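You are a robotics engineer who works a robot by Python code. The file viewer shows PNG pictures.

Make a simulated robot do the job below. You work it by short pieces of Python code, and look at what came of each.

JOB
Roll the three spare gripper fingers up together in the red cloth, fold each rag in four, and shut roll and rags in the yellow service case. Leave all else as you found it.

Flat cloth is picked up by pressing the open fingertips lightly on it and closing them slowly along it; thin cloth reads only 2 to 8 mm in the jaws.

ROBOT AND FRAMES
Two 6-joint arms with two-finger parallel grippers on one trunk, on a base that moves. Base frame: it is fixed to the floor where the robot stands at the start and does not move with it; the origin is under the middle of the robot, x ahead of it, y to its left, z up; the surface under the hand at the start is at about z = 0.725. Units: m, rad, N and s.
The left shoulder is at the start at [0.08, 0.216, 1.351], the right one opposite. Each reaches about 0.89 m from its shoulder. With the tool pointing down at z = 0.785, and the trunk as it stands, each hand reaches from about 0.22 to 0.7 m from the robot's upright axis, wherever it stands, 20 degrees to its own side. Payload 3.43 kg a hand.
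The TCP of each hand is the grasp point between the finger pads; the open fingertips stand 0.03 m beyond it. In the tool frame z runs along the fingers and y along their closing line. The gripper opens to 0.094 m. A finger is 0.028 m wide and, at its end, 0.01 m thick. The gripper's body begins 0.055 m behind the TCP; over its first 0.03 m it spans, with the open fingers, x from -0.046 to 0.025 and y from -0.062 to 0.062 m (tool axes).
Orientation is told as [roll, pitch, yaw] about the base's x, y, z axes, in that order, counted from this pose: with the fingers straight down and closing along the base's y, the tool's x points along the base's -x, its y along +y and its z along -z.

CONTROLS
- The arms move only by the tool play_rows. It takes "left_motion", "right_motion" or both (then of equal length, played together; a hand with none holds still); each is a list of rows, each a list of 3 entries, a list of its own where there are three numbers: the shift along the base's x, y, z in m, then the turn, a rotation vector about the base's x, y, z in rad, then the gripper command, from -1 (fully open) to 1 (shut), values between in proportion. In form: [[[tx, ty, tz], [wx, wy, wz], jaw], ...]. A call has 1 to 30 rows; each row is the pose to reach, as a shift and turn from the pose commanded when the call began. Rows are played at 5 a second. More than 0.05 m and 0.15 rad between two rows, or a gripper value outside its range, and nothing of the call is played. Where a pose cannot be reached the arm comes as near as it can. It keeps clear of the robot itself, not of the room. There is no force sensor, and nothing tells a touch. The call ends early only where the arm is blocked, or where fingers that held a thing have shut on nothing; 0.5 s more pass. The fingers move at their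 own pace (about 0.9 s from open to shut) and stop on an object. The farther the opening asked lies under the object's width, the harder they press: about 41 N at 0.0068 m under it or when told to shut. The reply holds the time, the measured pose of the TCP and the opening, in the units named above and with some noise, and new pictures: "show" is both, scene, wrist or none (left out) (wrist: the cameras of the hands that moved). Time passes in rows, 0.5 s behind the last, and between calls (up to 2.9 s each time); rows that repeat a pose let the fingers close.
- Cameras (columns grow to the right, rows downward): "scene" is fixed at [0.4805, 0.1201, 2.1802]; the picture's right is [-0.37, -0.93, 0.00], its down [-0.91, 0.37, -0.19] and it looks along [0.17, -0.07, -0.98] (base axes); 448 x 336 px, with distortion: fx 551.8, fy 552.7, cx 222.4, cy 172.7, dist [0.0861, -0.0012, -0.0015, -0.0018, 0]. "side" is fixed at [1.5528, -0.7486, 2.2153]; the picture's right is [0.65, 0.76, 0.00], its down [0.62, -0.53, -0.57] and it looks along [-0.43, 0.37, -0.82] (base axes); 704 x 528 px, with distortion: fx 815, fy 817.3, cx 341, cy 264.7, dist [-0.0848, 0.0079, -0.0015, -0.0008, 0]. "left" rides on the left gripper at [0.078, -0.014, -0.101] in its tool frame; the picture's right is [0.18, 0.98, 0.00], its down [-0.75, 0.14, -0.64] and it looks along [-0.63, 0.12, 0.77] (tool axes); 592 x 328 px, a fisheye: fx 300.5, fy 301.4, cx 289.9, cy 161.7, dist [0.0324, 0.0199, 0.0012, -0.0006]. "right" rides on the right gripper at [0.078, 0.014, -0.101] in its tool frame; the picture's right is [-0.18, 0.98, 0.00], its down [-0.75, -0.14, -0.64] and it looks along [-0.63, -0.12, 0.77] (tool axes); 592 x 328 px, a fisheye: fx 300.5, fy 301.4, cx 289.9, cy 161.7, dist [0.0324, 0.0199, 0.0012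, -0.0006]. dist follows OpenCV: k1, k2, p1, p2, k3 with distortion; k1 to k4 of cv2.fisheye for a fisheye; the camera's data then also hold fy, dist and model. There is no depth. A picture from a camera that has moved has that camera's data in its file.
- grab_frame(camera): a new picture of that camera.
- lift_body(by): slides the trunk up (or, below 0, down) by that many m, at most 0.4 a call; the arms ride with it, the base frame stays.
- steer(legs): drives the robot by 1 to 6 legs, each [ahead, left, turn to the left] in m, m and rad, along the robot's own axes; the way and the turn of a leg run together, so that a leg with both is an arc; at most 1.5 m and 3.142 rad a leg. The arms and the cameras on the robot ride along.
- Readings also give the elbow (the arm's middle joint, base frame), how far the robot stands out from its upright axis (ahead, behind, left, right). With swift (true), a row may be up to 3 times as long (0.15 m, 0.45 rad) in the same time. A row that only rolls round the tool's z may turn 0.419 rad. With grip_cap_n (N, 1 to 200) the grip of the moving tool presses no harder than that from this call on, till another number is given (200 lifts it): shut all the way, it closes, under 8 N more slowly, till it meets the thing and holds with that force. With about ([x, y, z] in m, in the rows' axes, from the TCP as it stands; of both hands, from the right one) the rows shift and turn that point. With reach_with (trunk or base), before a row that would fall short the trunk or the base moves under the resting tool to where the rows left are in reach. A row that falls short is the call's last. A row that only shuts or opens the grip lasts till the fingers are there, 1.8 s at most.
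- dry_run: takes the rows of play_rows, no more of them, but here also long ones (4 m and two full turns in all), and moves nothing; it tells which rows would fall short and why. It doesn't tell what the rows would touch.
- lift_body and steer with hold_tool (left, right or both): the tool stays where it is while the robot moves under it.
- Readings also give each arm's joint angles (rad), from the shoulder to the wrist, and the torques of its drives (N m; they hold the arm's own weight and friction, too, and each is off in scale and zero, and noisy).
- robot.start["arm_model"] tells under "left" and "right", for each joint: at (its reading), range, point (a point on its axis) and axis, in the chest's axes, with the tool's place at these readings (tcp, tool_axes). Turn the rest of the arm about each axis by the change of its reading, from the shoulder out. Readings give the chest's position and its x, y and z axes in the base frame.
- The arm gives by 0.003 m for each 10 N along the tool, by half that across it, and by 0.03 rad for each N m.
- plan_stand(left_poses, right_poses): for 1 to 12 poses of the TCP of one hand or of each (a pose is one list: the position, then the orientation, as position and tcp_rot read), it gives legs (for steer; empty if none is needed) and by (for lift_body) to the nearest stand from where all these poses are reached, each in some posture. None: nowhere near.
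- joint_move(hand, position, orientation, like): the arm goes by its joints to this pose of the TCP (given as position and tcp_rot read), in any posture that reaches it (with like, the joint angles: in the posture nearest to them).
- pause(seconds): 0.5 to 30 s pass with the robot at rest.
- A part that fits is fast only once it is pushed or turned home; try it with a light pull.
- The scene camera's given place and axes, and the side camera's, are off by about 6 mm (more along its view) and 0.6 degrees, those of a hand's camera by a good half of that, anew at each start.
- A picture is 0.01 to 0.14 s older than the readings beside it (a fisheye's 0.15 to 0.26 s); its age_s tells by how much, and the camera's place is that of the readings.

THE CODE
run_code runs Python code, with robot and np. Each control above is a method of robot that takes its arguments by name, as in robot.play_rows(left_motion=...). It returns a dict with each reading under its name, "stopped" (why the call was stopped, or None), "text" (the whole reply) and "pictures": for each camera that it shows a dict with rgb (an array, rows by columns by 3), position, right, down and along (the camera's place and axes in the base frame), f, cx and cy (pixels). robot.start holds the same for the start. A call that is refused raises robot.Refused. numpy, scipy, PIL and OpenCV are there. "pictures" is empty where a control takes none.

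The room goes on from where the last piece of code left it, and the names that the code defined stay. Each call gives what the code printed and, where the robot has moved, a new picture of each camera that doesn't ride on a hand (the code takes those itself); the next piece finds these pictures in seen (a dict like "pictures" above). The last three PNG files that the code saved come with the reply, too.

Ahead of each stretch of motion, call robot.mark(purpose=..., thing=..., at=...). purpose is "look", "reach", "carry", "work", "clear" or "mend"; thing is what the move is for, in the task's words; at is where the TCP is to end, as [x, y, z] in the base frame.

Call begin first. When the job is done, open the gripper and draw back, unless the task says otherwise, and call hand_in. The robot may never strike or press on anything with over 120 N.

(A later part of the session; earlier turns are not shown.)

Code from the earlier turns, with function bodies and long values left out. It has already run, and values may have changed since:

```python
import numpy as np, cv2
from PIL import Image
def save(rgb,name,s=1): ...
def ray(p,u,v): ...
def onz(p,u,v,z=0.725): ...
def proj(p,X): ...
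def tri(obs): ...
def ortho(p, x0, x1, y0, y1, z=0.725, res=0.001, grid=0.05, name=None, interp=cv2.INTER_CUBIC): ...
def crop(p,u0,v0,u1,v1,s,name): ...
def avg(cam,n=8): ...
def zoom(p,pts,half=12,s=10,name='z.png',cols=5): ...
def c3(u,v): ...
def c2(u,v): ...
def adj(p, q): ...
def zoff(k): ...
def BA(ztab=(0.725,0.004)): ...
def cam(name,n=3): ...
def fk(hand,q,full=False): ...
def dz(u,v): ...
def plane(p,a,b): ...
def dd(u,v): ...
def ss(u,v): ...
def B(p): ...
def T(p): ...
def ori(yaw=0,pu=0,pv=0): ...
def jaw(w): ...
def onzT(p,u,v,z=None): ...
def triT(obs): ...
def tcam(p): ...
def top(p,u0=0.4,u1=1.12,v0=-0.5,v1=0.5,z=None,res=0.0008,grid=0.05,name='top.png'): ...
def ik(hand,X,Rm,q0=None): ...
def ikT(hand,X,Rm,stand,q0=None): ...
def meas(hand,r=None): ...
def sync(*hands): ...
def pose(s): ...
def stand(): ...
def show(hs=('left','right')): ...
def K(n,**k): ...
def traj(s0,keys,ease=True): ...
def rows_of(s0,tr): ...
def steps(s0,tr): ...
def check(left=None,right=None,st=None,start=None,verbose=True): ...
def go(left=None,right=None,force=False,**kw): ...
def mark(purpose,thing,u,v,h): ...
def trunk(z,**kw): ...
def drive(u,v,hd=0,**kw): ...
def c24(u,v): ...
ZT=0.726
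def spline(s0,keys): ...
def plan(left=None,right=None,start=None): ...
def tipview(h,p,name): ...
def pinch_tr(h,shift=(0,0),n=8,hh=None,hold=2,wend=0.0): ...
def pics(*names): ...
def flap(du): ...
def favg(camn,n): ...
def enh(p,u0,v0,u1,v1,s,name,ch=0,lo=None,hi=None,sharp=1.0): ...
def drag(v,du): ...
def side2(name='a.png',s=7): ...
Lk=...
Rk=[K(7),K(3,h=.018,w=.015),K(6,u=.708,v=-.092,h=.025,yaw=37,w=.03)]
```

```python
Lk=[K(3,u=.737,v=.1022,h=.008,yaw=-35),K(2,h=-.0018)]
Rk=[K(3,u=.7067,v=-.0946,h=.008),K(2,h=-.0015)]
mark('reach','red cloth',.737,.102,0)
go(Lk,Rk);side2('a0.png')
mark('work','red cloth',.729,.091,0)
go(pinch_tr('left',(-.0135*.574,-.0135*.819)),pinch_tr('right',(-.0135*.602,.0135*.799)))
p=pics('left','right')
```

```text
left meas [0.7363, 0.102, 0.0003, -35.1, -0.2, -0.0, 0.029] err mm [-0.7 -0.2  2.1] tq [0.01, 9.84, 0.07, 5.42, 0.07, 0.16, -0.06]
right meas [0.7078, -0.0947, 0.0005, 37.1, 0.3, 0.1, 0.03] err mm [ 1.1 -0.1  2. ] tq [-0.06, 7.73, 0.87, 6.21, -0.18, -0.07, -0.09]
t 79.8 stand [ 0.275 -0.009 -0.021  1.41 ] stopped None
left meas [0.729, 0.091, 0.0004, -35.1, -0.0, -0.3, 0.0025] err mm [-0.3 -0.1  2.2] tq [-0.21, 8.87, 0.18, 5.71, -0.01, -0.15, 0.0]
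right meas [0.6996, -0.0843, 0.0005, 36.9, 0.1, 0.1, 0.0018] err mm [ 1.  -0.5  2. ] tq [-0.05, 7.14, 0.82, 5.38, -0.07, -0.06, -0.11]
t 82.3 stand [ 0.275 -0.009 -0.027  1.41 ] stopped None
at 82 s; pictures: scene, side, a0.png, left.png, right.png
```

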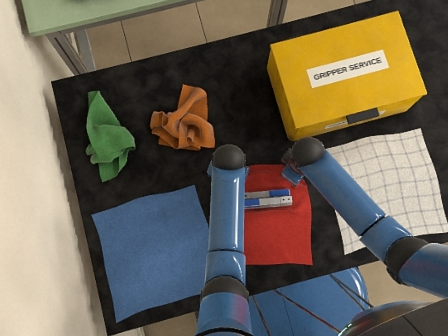

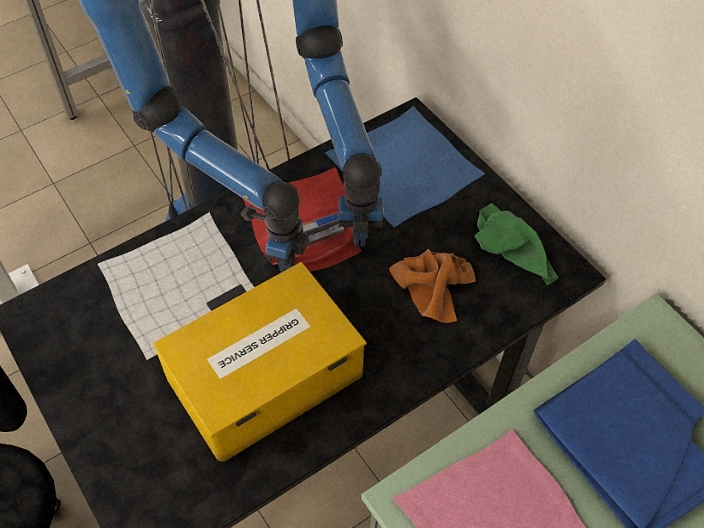

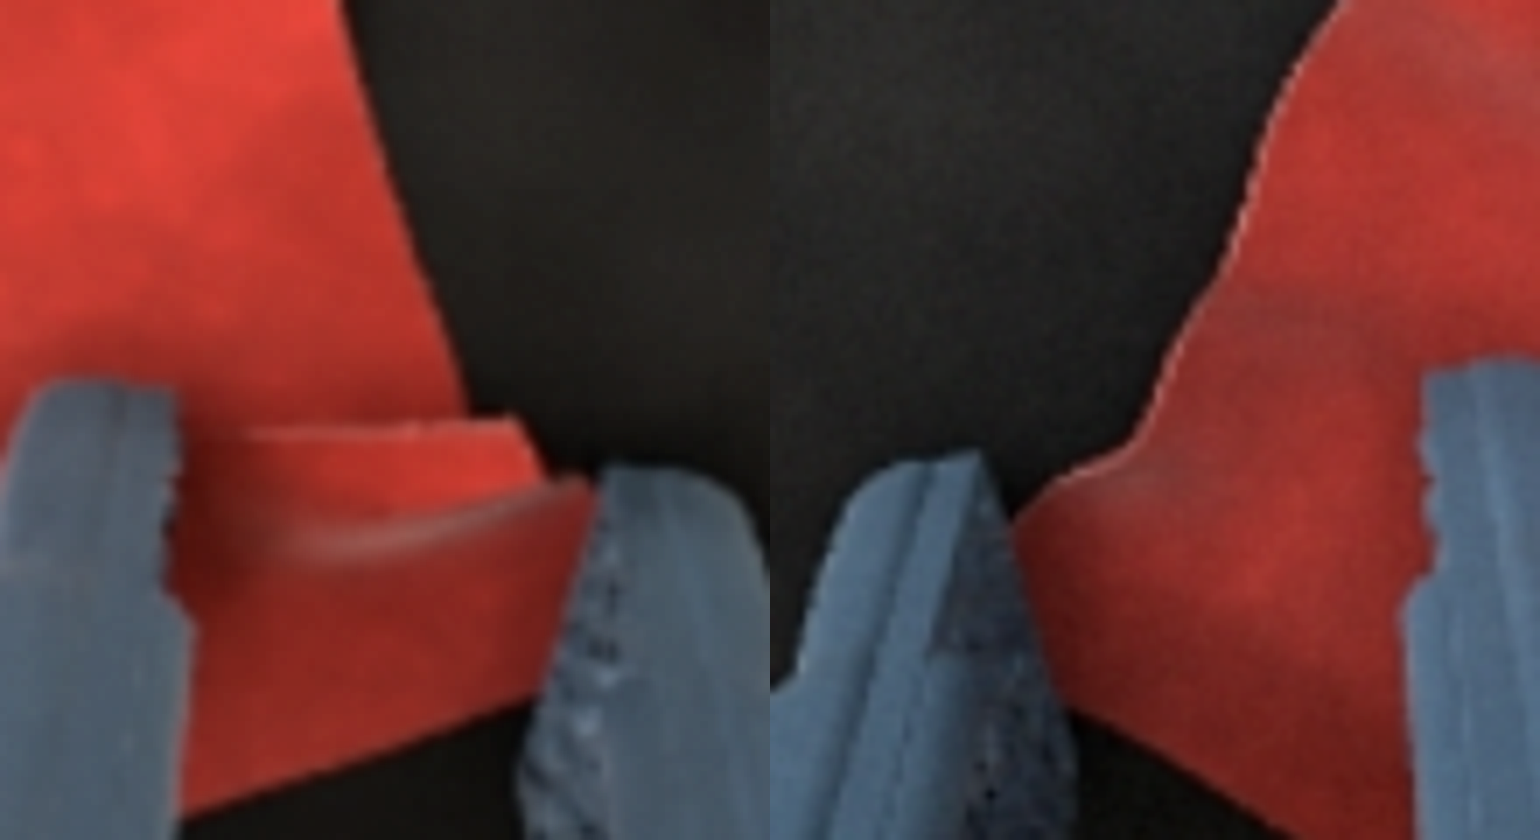

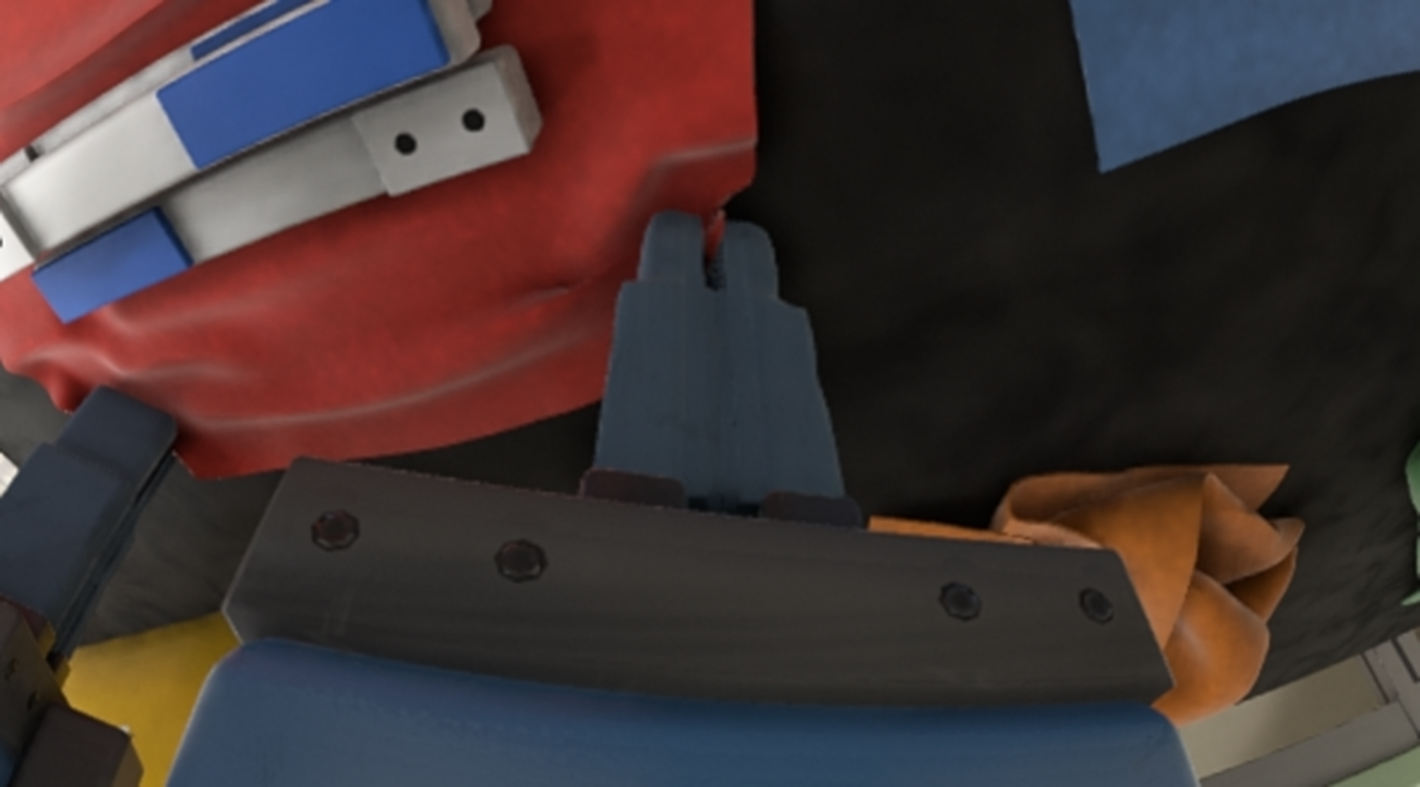

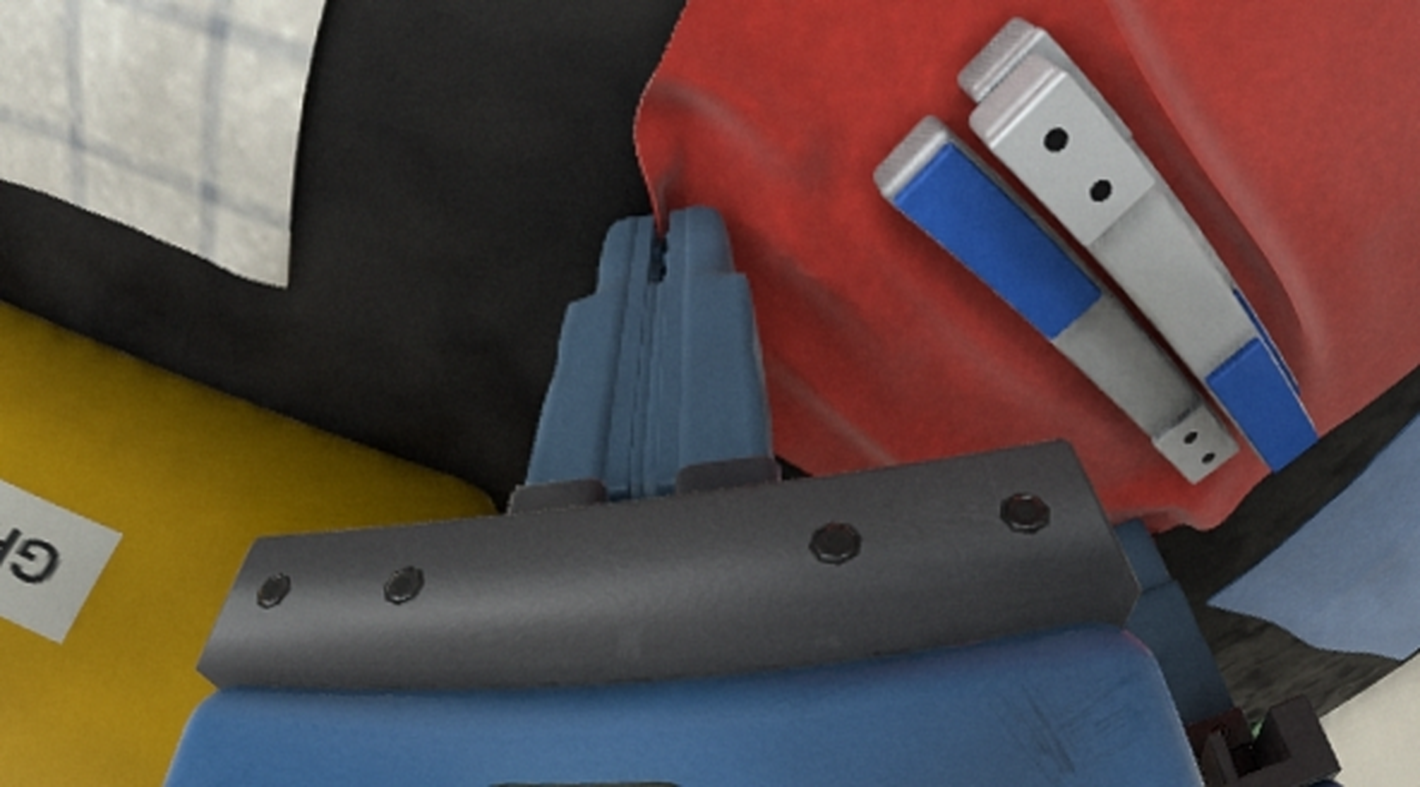

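```python
Fc=np.array([.675,.0095]);ang=np.radians(-9.6);Av=np.array([np.cos(ang),np.sin(ang)]);Bv=np.array([-np.sin(ang),np.cos(ang)])
def ab(a,b): X=Fc+a*Av+b*Bv;return dict(u=X[0],v=X[1])
def flap2(sg,y0,y1):
    out=[]
    for n,a,b,h,f in [(3,.038,.093,.024,.08),(3,.020,.096,.044,.32),(3,-.004,.096,.049,.58),(3,-.026,.096,.040,.82),(3,-.038,.096,.022,1)]:
        out.append(K(n,**ab(a,sg*b),h=h,yaw=y0+(y1-y0)*f))
    return out
Lk,Rk=flap2(1,-35,-135),flap2(-1,37,124)
if check(Lk,Rk):
    mark('work','red cloth',**ab(-.038,.096),h=.022)
    go(Lk,Rk);p=pics('left','right');crop(cam('side',6),220,160,380,280,7,'d.png')
```

```text
left rows 17 step 0.009 0.142 unreach [] 0.0 elbowq 1.27..1.62 wristq -1.57 roll -2.05..-0.34 elbow zmin 1.05 vmax 0.21
right rows 17 step 0.009 0.123 unreach [] 0.0 elbowq 1.34..1.66 wristq -1.57 roll -1.66..-0.28 elbow zmin 1.05 vmax -0.20
left meas [0.6528, 0.1093, 0.0246, -135.5, 0.2, -0.2, 0.0025] err mm [-0.7 -1.2  2.6] tq [1.56, 4.25, 0.27, 5.82, -1.21, -0.19, -0.05]
right meas [0.6233, -0.0766, 0.0254, 124.0, -0.0, 0.7, 0.0018] err mm [1.8 2.2 3.4] tq [0.67, 1.66, 0.76, 4.89, -1.1, -0.7, -0.18]
t 86.3 stand [ 0.275 -0.009 -0.021  1.41 ] stopped None
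at 88 s; pictures: scene, side, left.png, right.png, d.png
```

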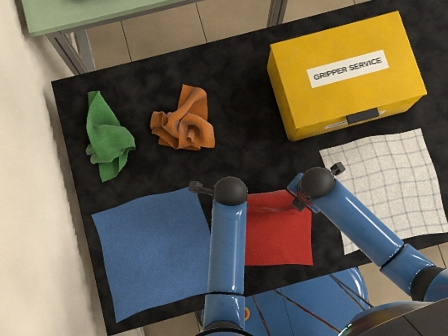

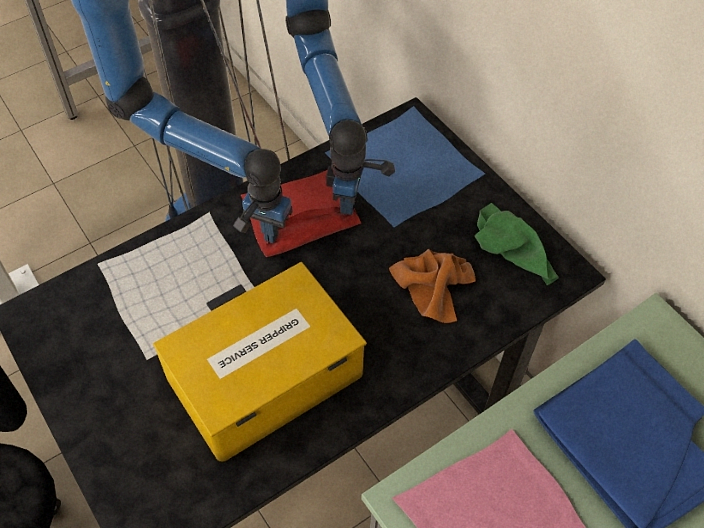

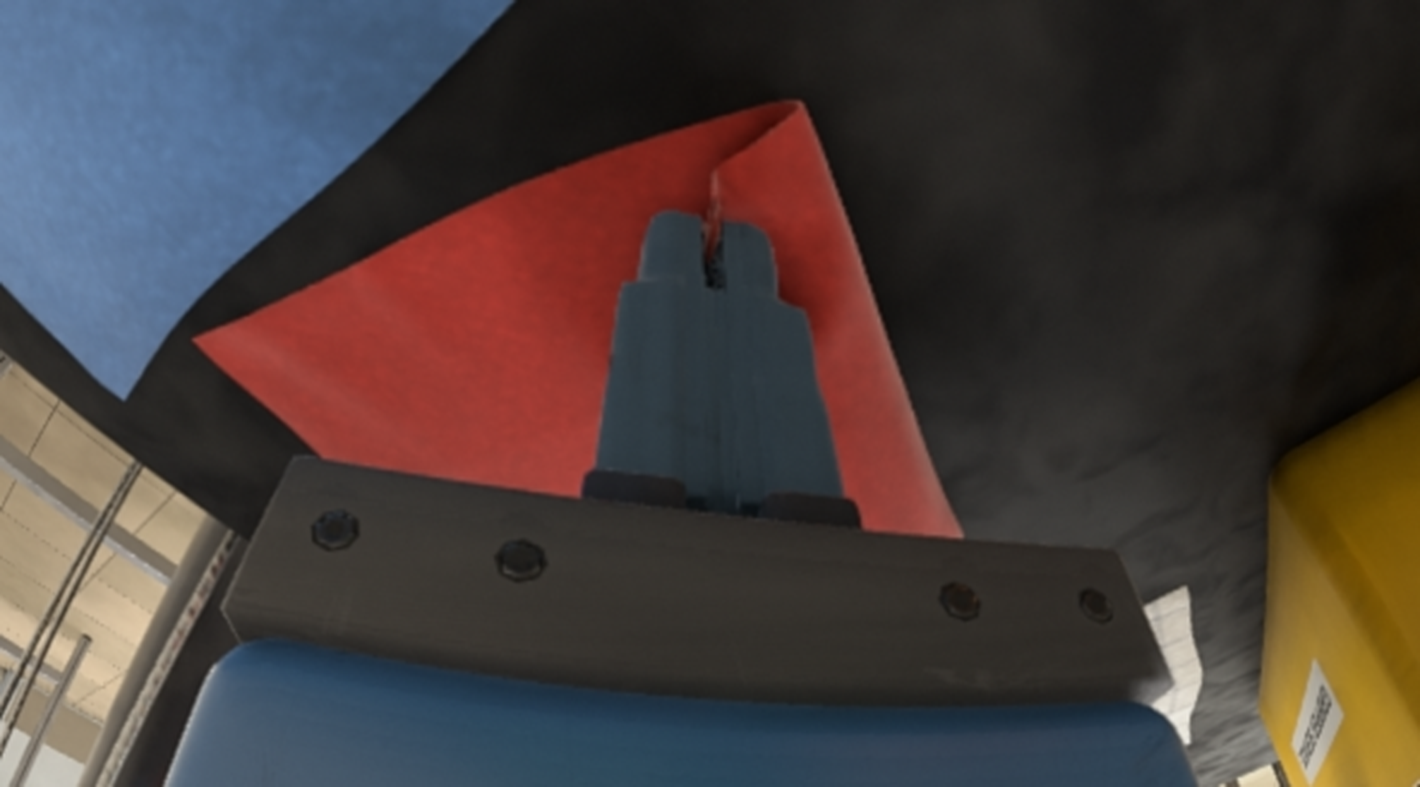

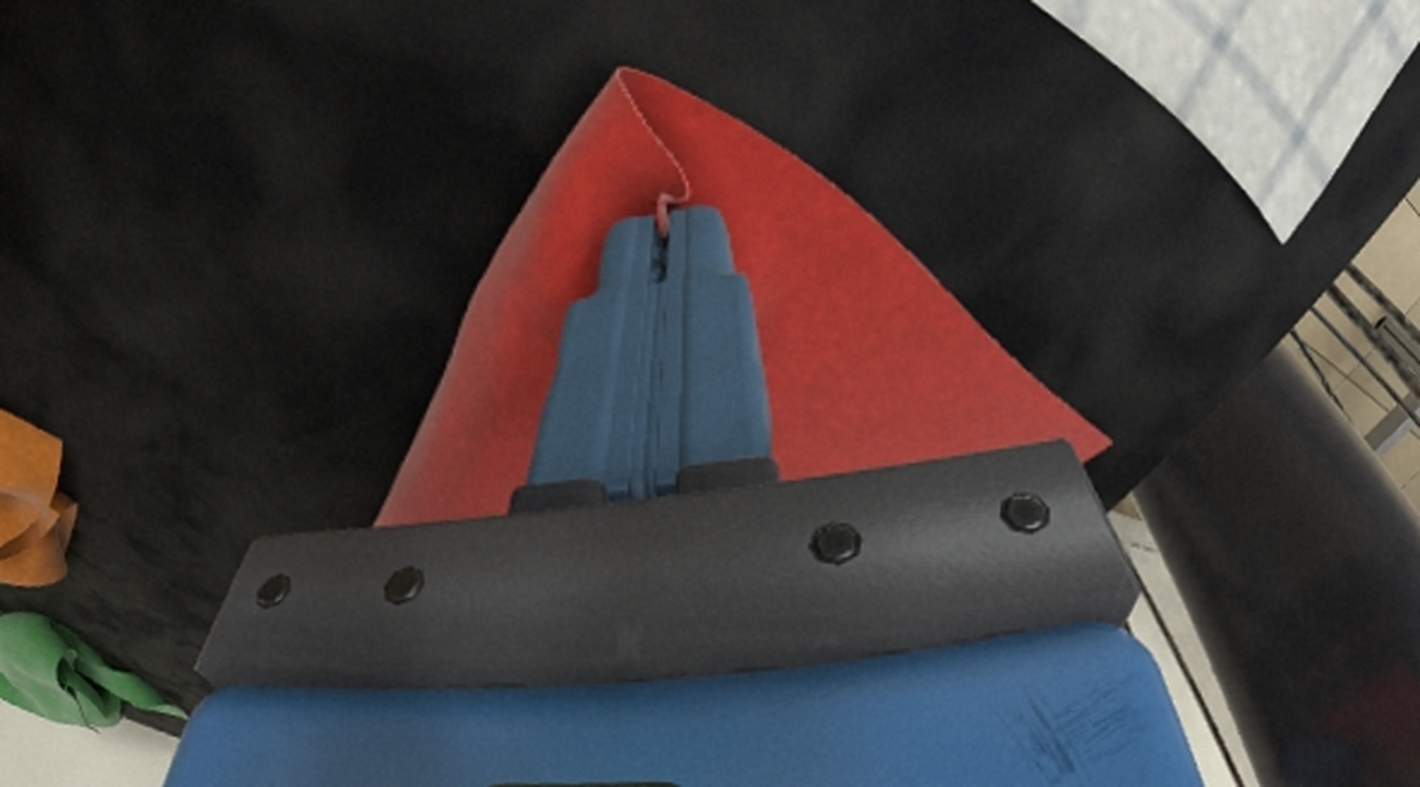

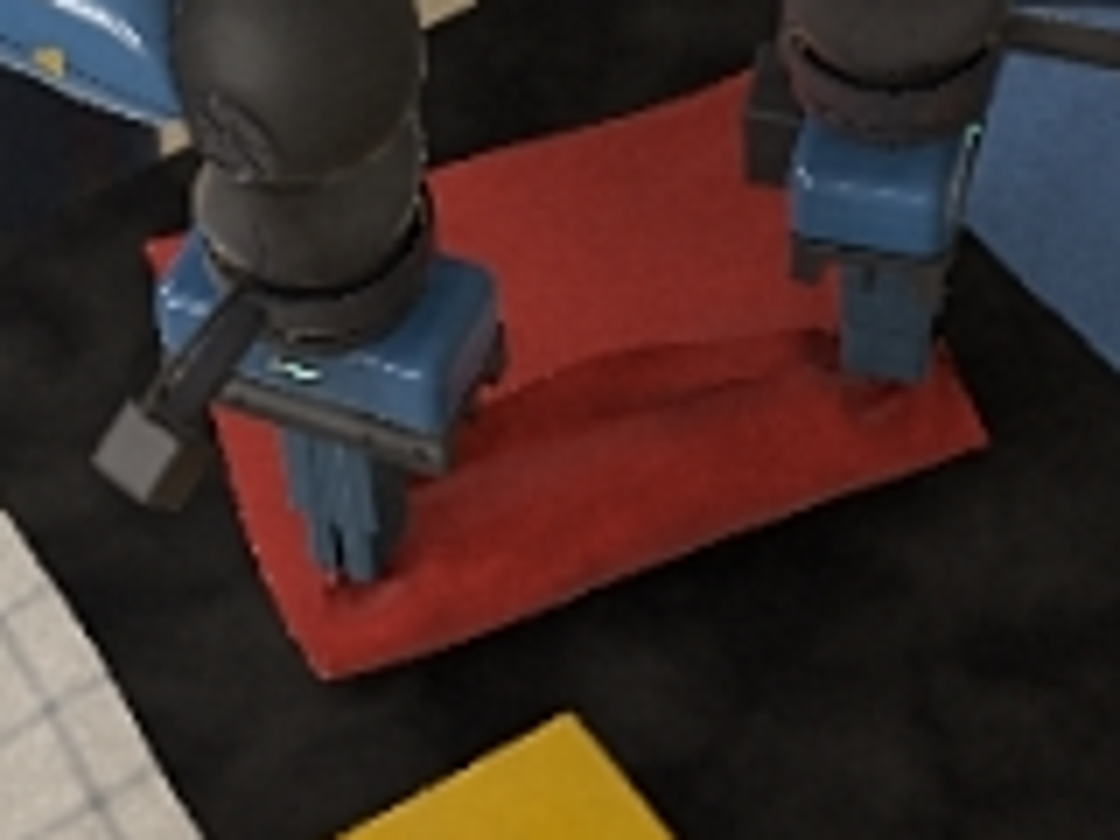

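```python
Lk=[K(2,**ab(-.040,.092),h=.027),K(3,**ab(-.052,.091),h=.022),K(3,**ab(-.055,.091),h=.012)]
Rk=[K(2,**ab(-.040,-.092),h=.027),K(3,**ab(-.052,-.091),h=.022),K(3,**ab(-.055,-.091),h=.012)]
go(Lk,Rk);S_=favg('scene',8);D_=favg('side',8)
top(S_,.56,.72,-.14,.17,z=ZT+.02,res=.00025,grid=.02,name='s.png');top(D_,.56,.72,-.14,.17,z=ZT+.02,res=.00025,grid=.02,name='d.png');side2('a1.png');
```

```text
left meas [0.6353, 0.1071, 0.0145, -135.1, 0.1, -0.3, 0.0025] err mm [-0.6 -1.3  2.5] tq [0.44, 3.16, -0.22, 5.2, -0.96, -0.07, 0.03]
right meas [0.6065, -0.0695, 0.0161, 124.0, 0.2, 0.8, 0.0018] err mm [0.9 1.6 4.1] tq [0.56, 0.96, 0.74, 3.98, -0.65, -0.56, -0.11]
t 90.2 stand [ 0.274 -0.009 -0.027  1.41 ] stopped None
at 96 s; pictures: scene, side, s.png, d.png, a1.png
```

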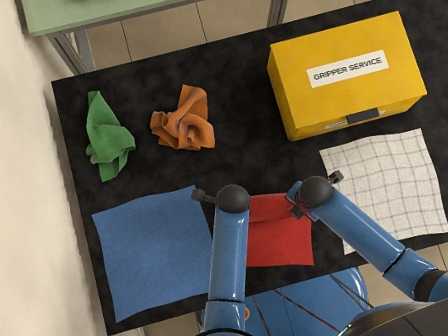

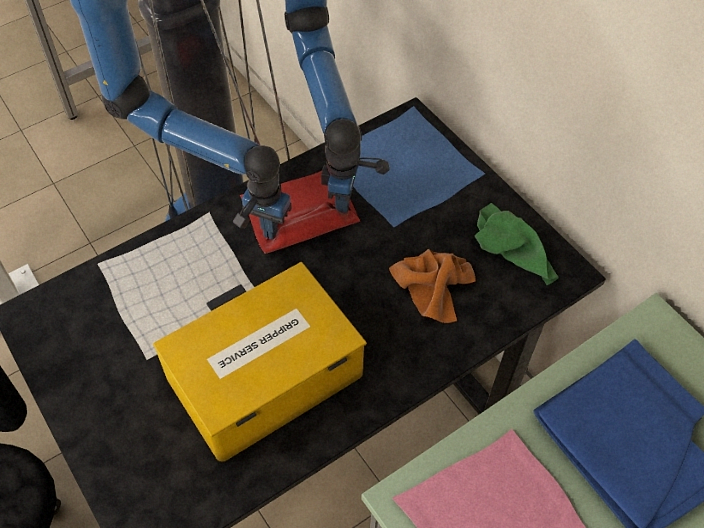

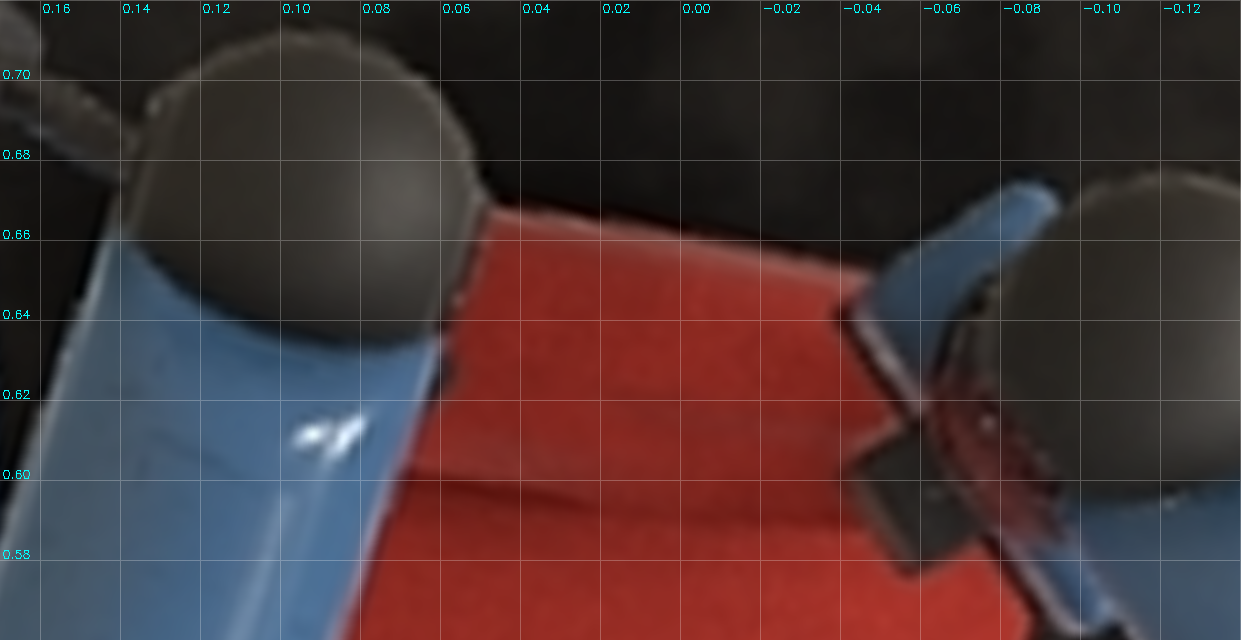

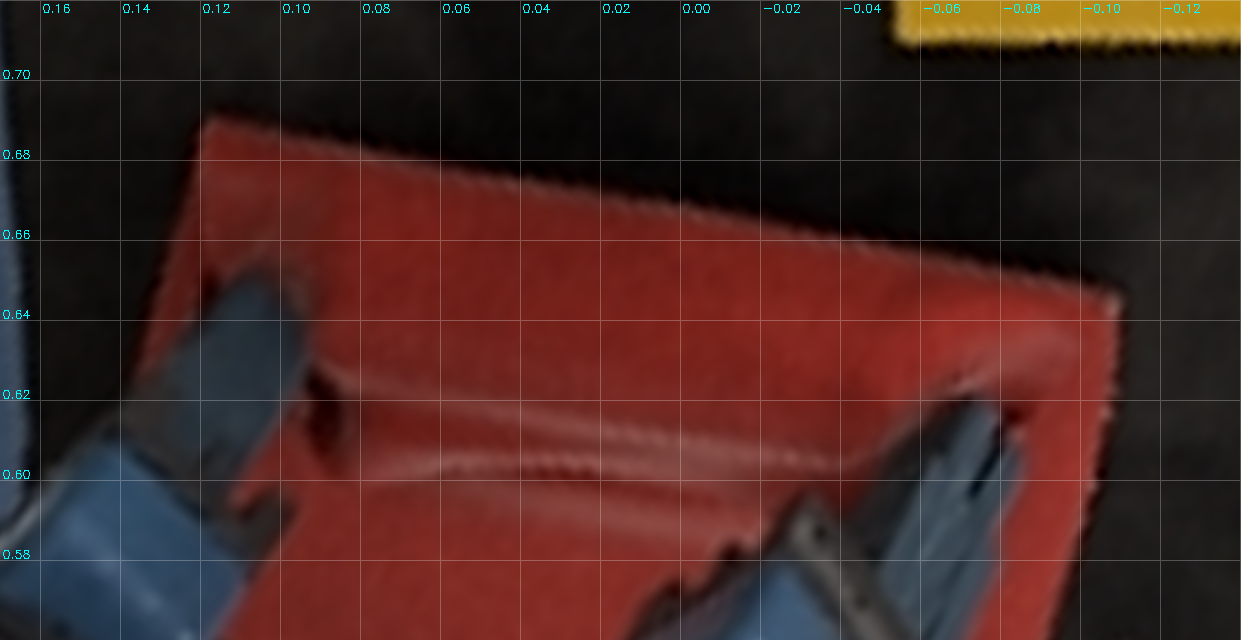

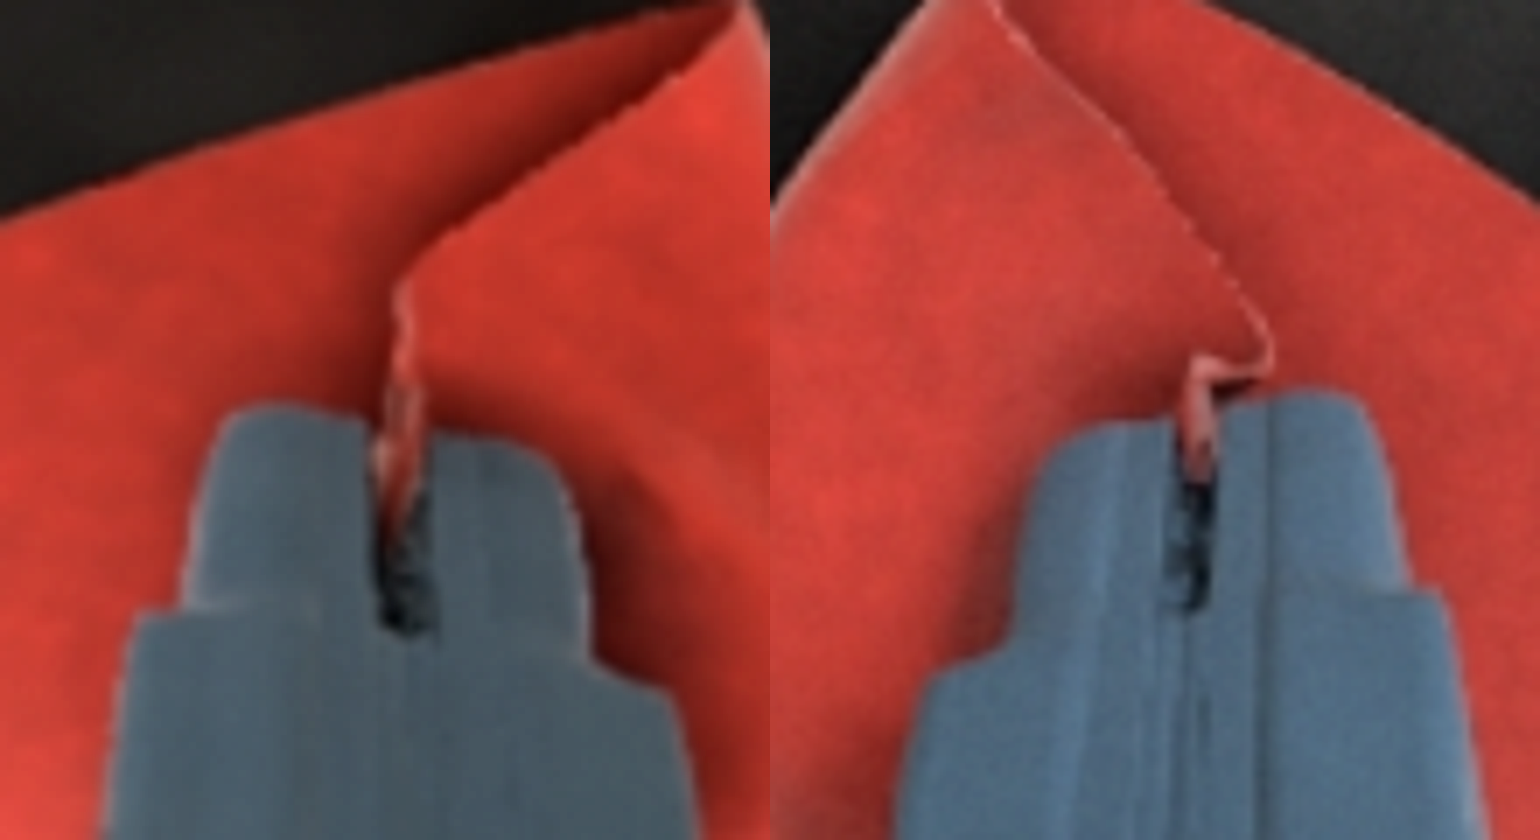

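```python
Lk=[K(3,h=.016,w=.014),K(1),K(3,h=.05,dv=.006),K(8,u=.53,v=.145,h=.05,yaw=-137,w=.03)]
Rk=[K(3,h=.017,w=.014),K(1),K(3,h=.05,dv=-.006),K(8,u=.49,v=-.07,h=.05,yaw=126,w=.03)]
if check(Lk,Rk):
    mark('reach','red cloth',.53,.145,.05)
    go(Lk,Rk);p=pics('left','right');crop(cam('side',6),220,160,380,280,7,'d.png')
```

```text
left rows 15 step 0.019 0.006 unreach [] 0.0 elbowq 1.60..1.96 wristq -1.57 roll -2.06..-2.02 elbow zmin 1.05 vmax 0.25
right rows 15 step 0.020 0.006 unreach [] 0.0 elbowq 1.61..1.93 wristq -1.57 roll -1.63..-1.35 elbow zmin 1.05 vmax -0.23
left meas [0.5298, 0.1448, 0.0508, -136.9, -0.0, 0.0, 0.0305] err mm [-0.2 -0.2  0.8] tq [0.13, 0.52, 0.09, 6.74, -0.02, -0.08, 0.03]
right meas [0.4908, -0.0703, 0.051, 125.8, 0.1, 0.1, 0.029] err mm [ 0.8 -0.3  1. ] tq [-0.09, 0.41, 0.71, 6.57, -0.11, -0.12, -0.07]
t 99.7 stand [ 0.275 -0.009 -0.027  1.41 ] stopped None
at 100 s; pictures: scene, side, left.png, right.png, d.png
```

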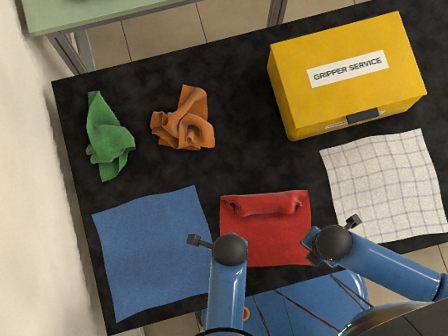

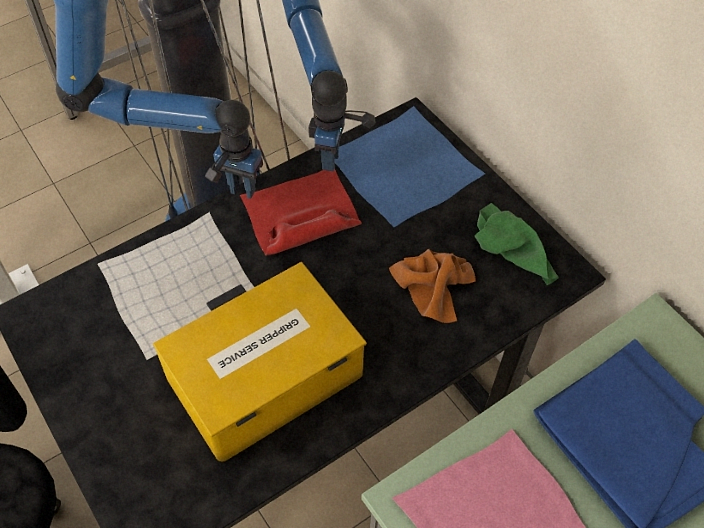

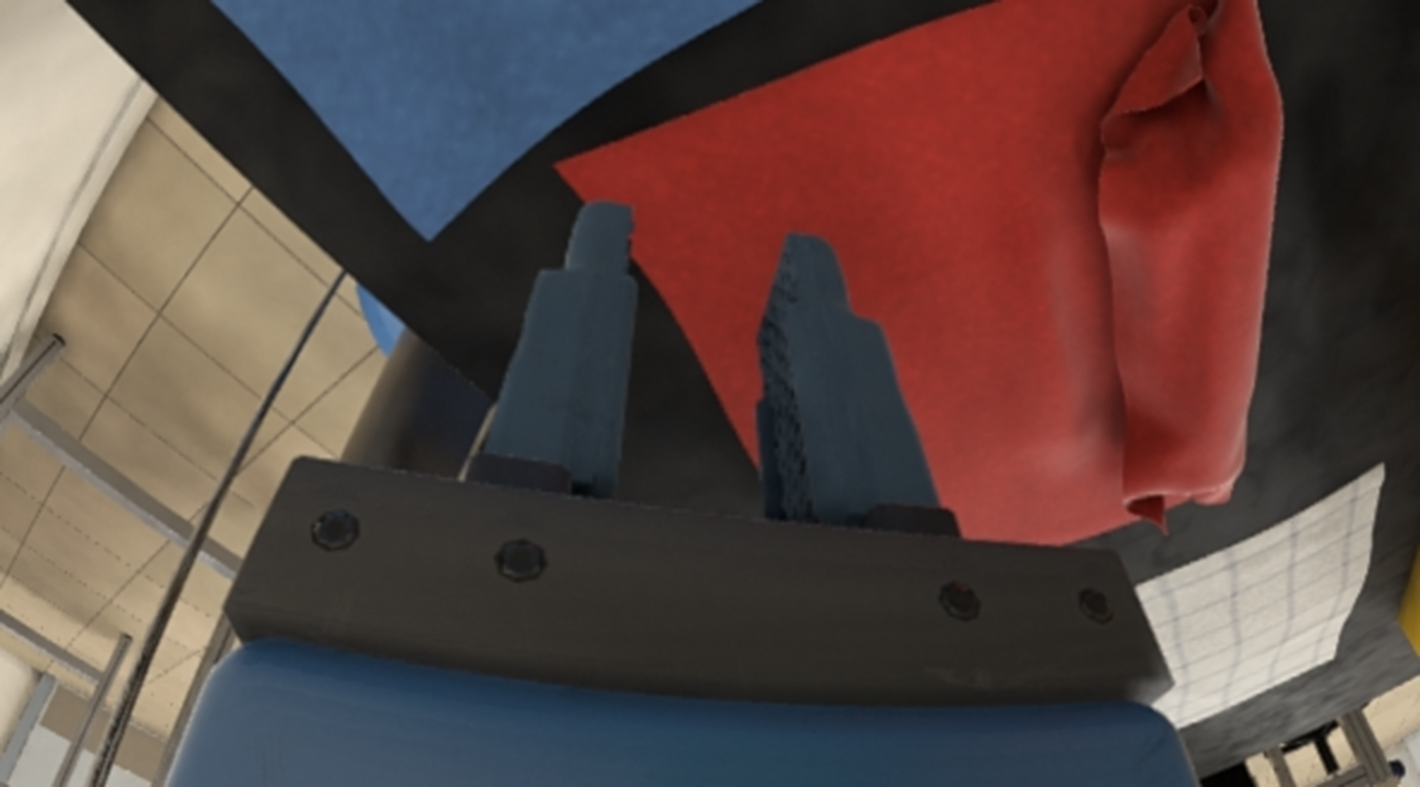

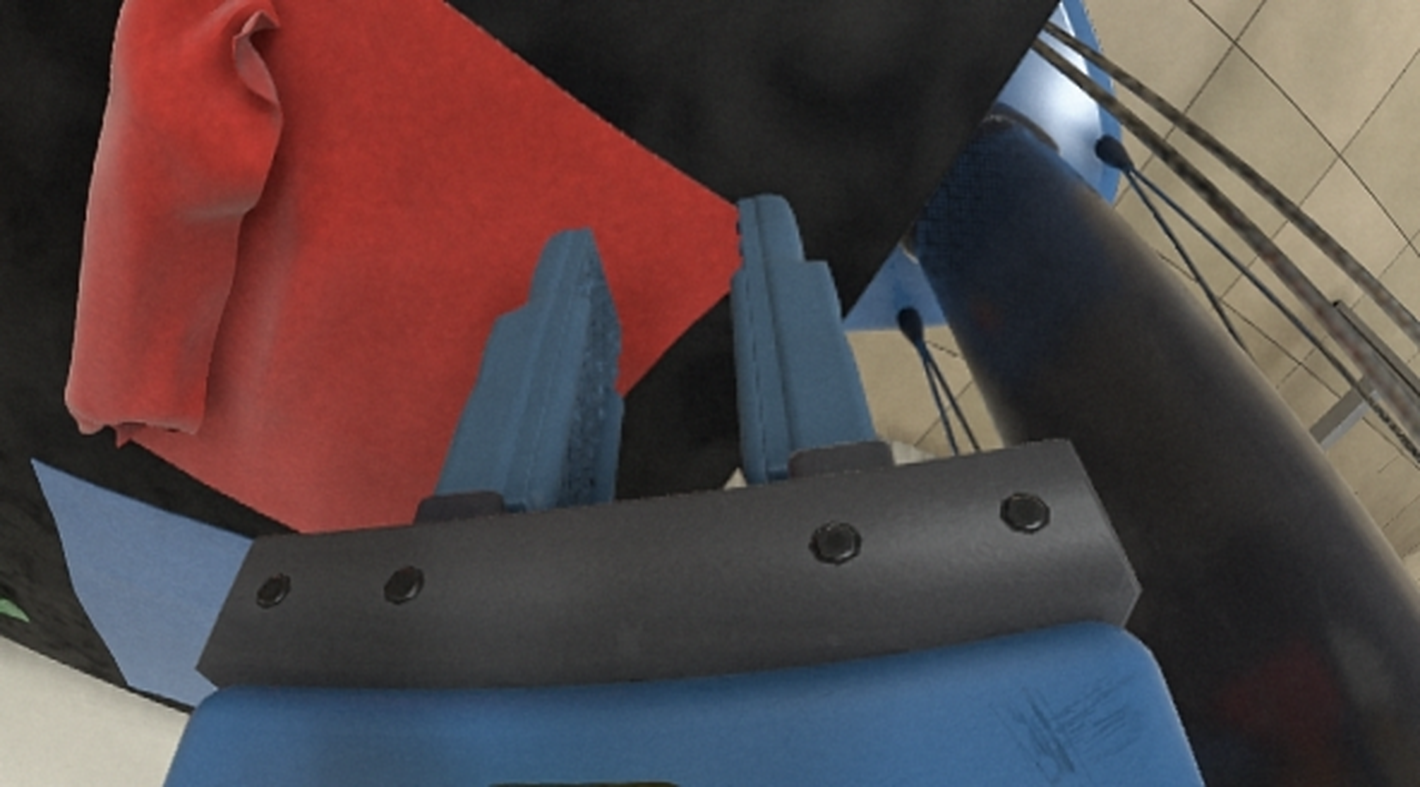

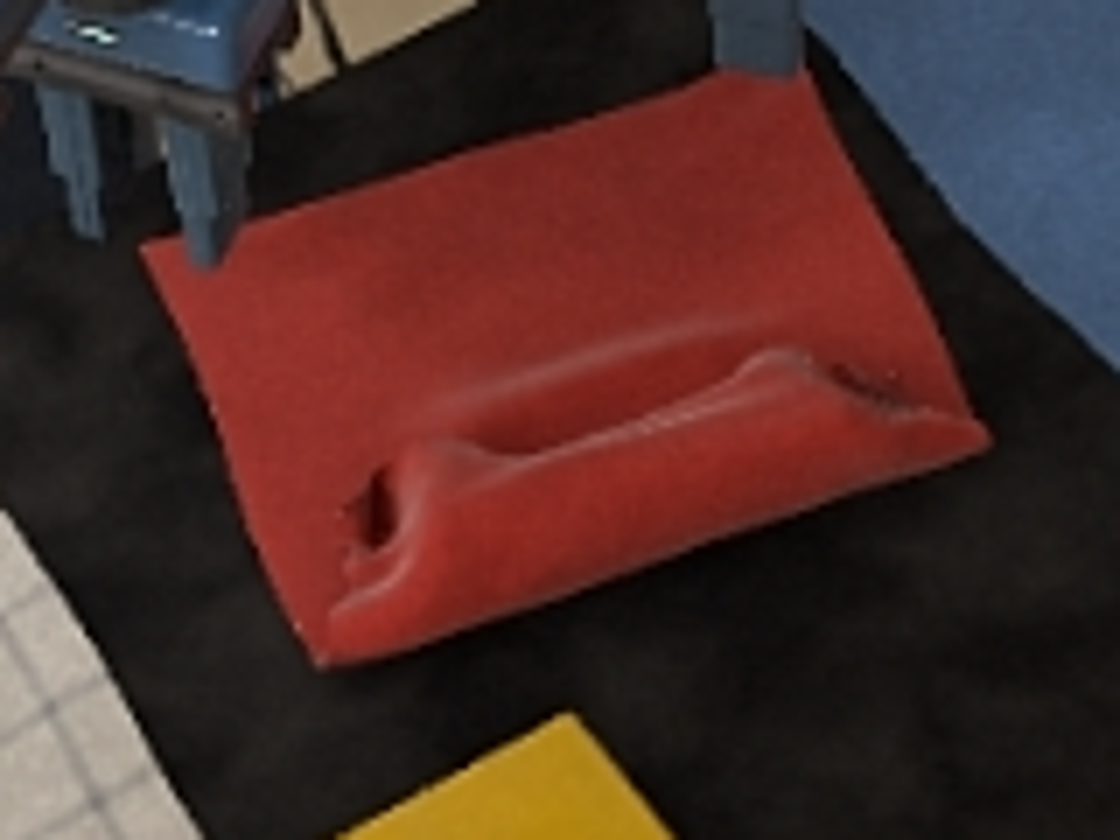

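```python
La,Ra=p['left'],p['right'];S_=favg('scene',8);D_=favg('side',8)
print(onzT(La,*c24(555,163),ZT+.001),onzT(D_,220+142/7-.4,160+243/7-.4,ZT+.001))
top(S_,.44,.72,-.14,.19,z=ZT+.005,res=.0003,grid=.02,name='s.png');top(D_,.44,.72,-.14,.19,z=ZT+.002,res=.0003,grid=.02,name='d.png')
top(Ra,.44,.54,-.12,.0,z=ZT+.001,res=.0002,grid=.01,name='r.png');
```

```text
[0.49967901 0.17160362 0.727     ] [ 0.45251452 -0.06221661  0.727     ]
at 100 s; pictures: s.png, d.png, r.png
```

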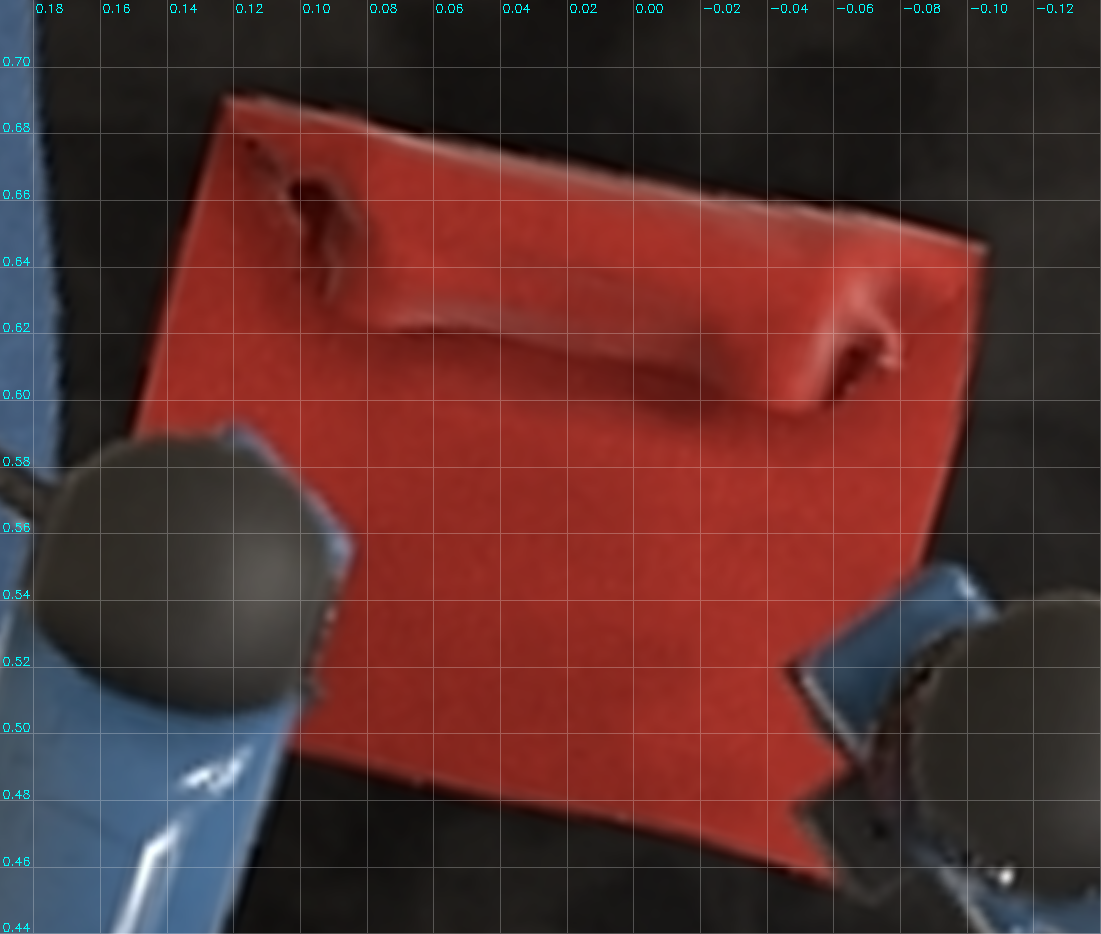

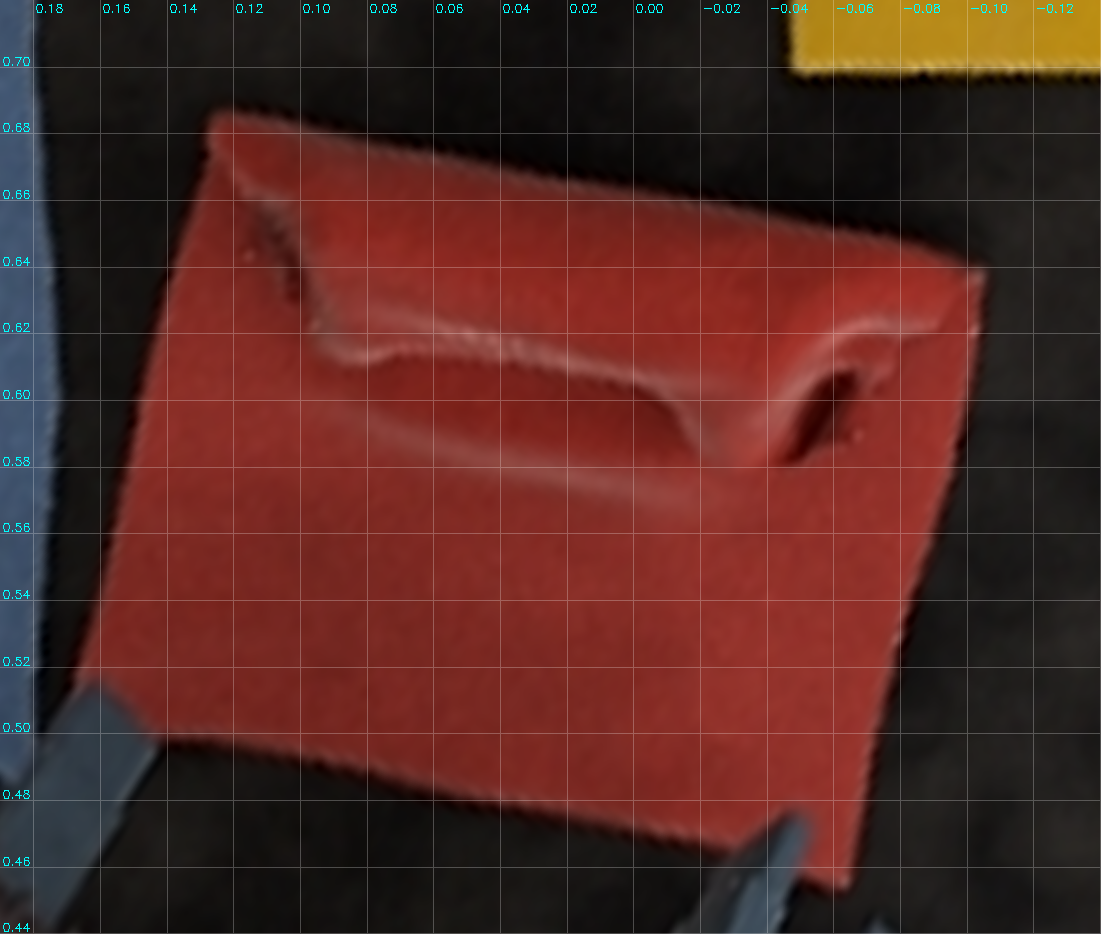

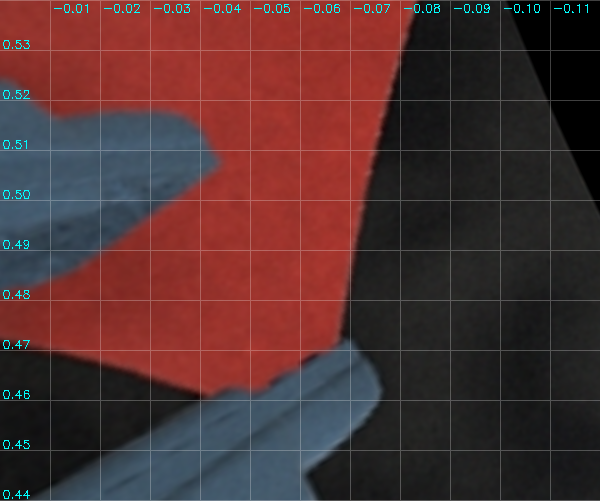

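```python
dL=np.array([-.707,.707]);dR=np.array([-.829,-.559])
cL=np.array([.4997,.1716])-.027*dL;cR=np.array([.454,-.0645])-.025*dR
Lk=[K(3,u=cL[0],v=cL[1],h=.012,yaw=-135),K(2,h=-.0018)]
Rk=[K(3,u=cR[0],v=cR[1],h=.012,yaw=124),K(2,h=-.0015)]
mark('reach','red cloth',*cL,0)
go(Lk,Rk);side2('a0.png')
mark('work','red cloth',*(cL-.0135*dL),0)
go(pinch_tr('left',-.0135*dL),pinch_tr('right',-.0135*dR))
p=pics('left','right')
```

```text
left meas [0.5186, 0.1521, 0.0001, -135.2, -0.1, 0.1, 0.0305] err mm [-0.2 -0.4  1.9] tq [-0.48, -0.51, -0.04, 5.13, 0.05, 0.12, 0.04]
right meas [0.475, -0.0503, 0.0004, 124.1, -0.3, 0.3, 0.029] err mm [0.3 0.2 1.9] tq [0.18, -0.16, 0.64, 5.35, -0.16, 0.13, -0.13]
t 101.0 stand [ 0.275 -0.009 -0.027  1.41 ] stopped None
left meas [0.5274, 0.1428, 0.0002, -135.1, 0.1, 0.1, 0.0018] err mm [-0.9 -0.2  2. ] tq [-0.1, -0.09, 0.27, 5.61, 0.03, 0.12, -0.01]
right meas [0.4861, -0.0425, 0.0004, 123.9, -0.2, 0.2, 0.002] err mm [0.2 0.5 1.9] tq [0.06, 0.77, 0.86, 5.52, -0.2, 0.06, -0.1]
t 103.5 stand [ 0.275 -0.009 -0.027  1.41 ] stopped None
at 104 s; pictures: scene, side, a0.png, left.png, right.png
```

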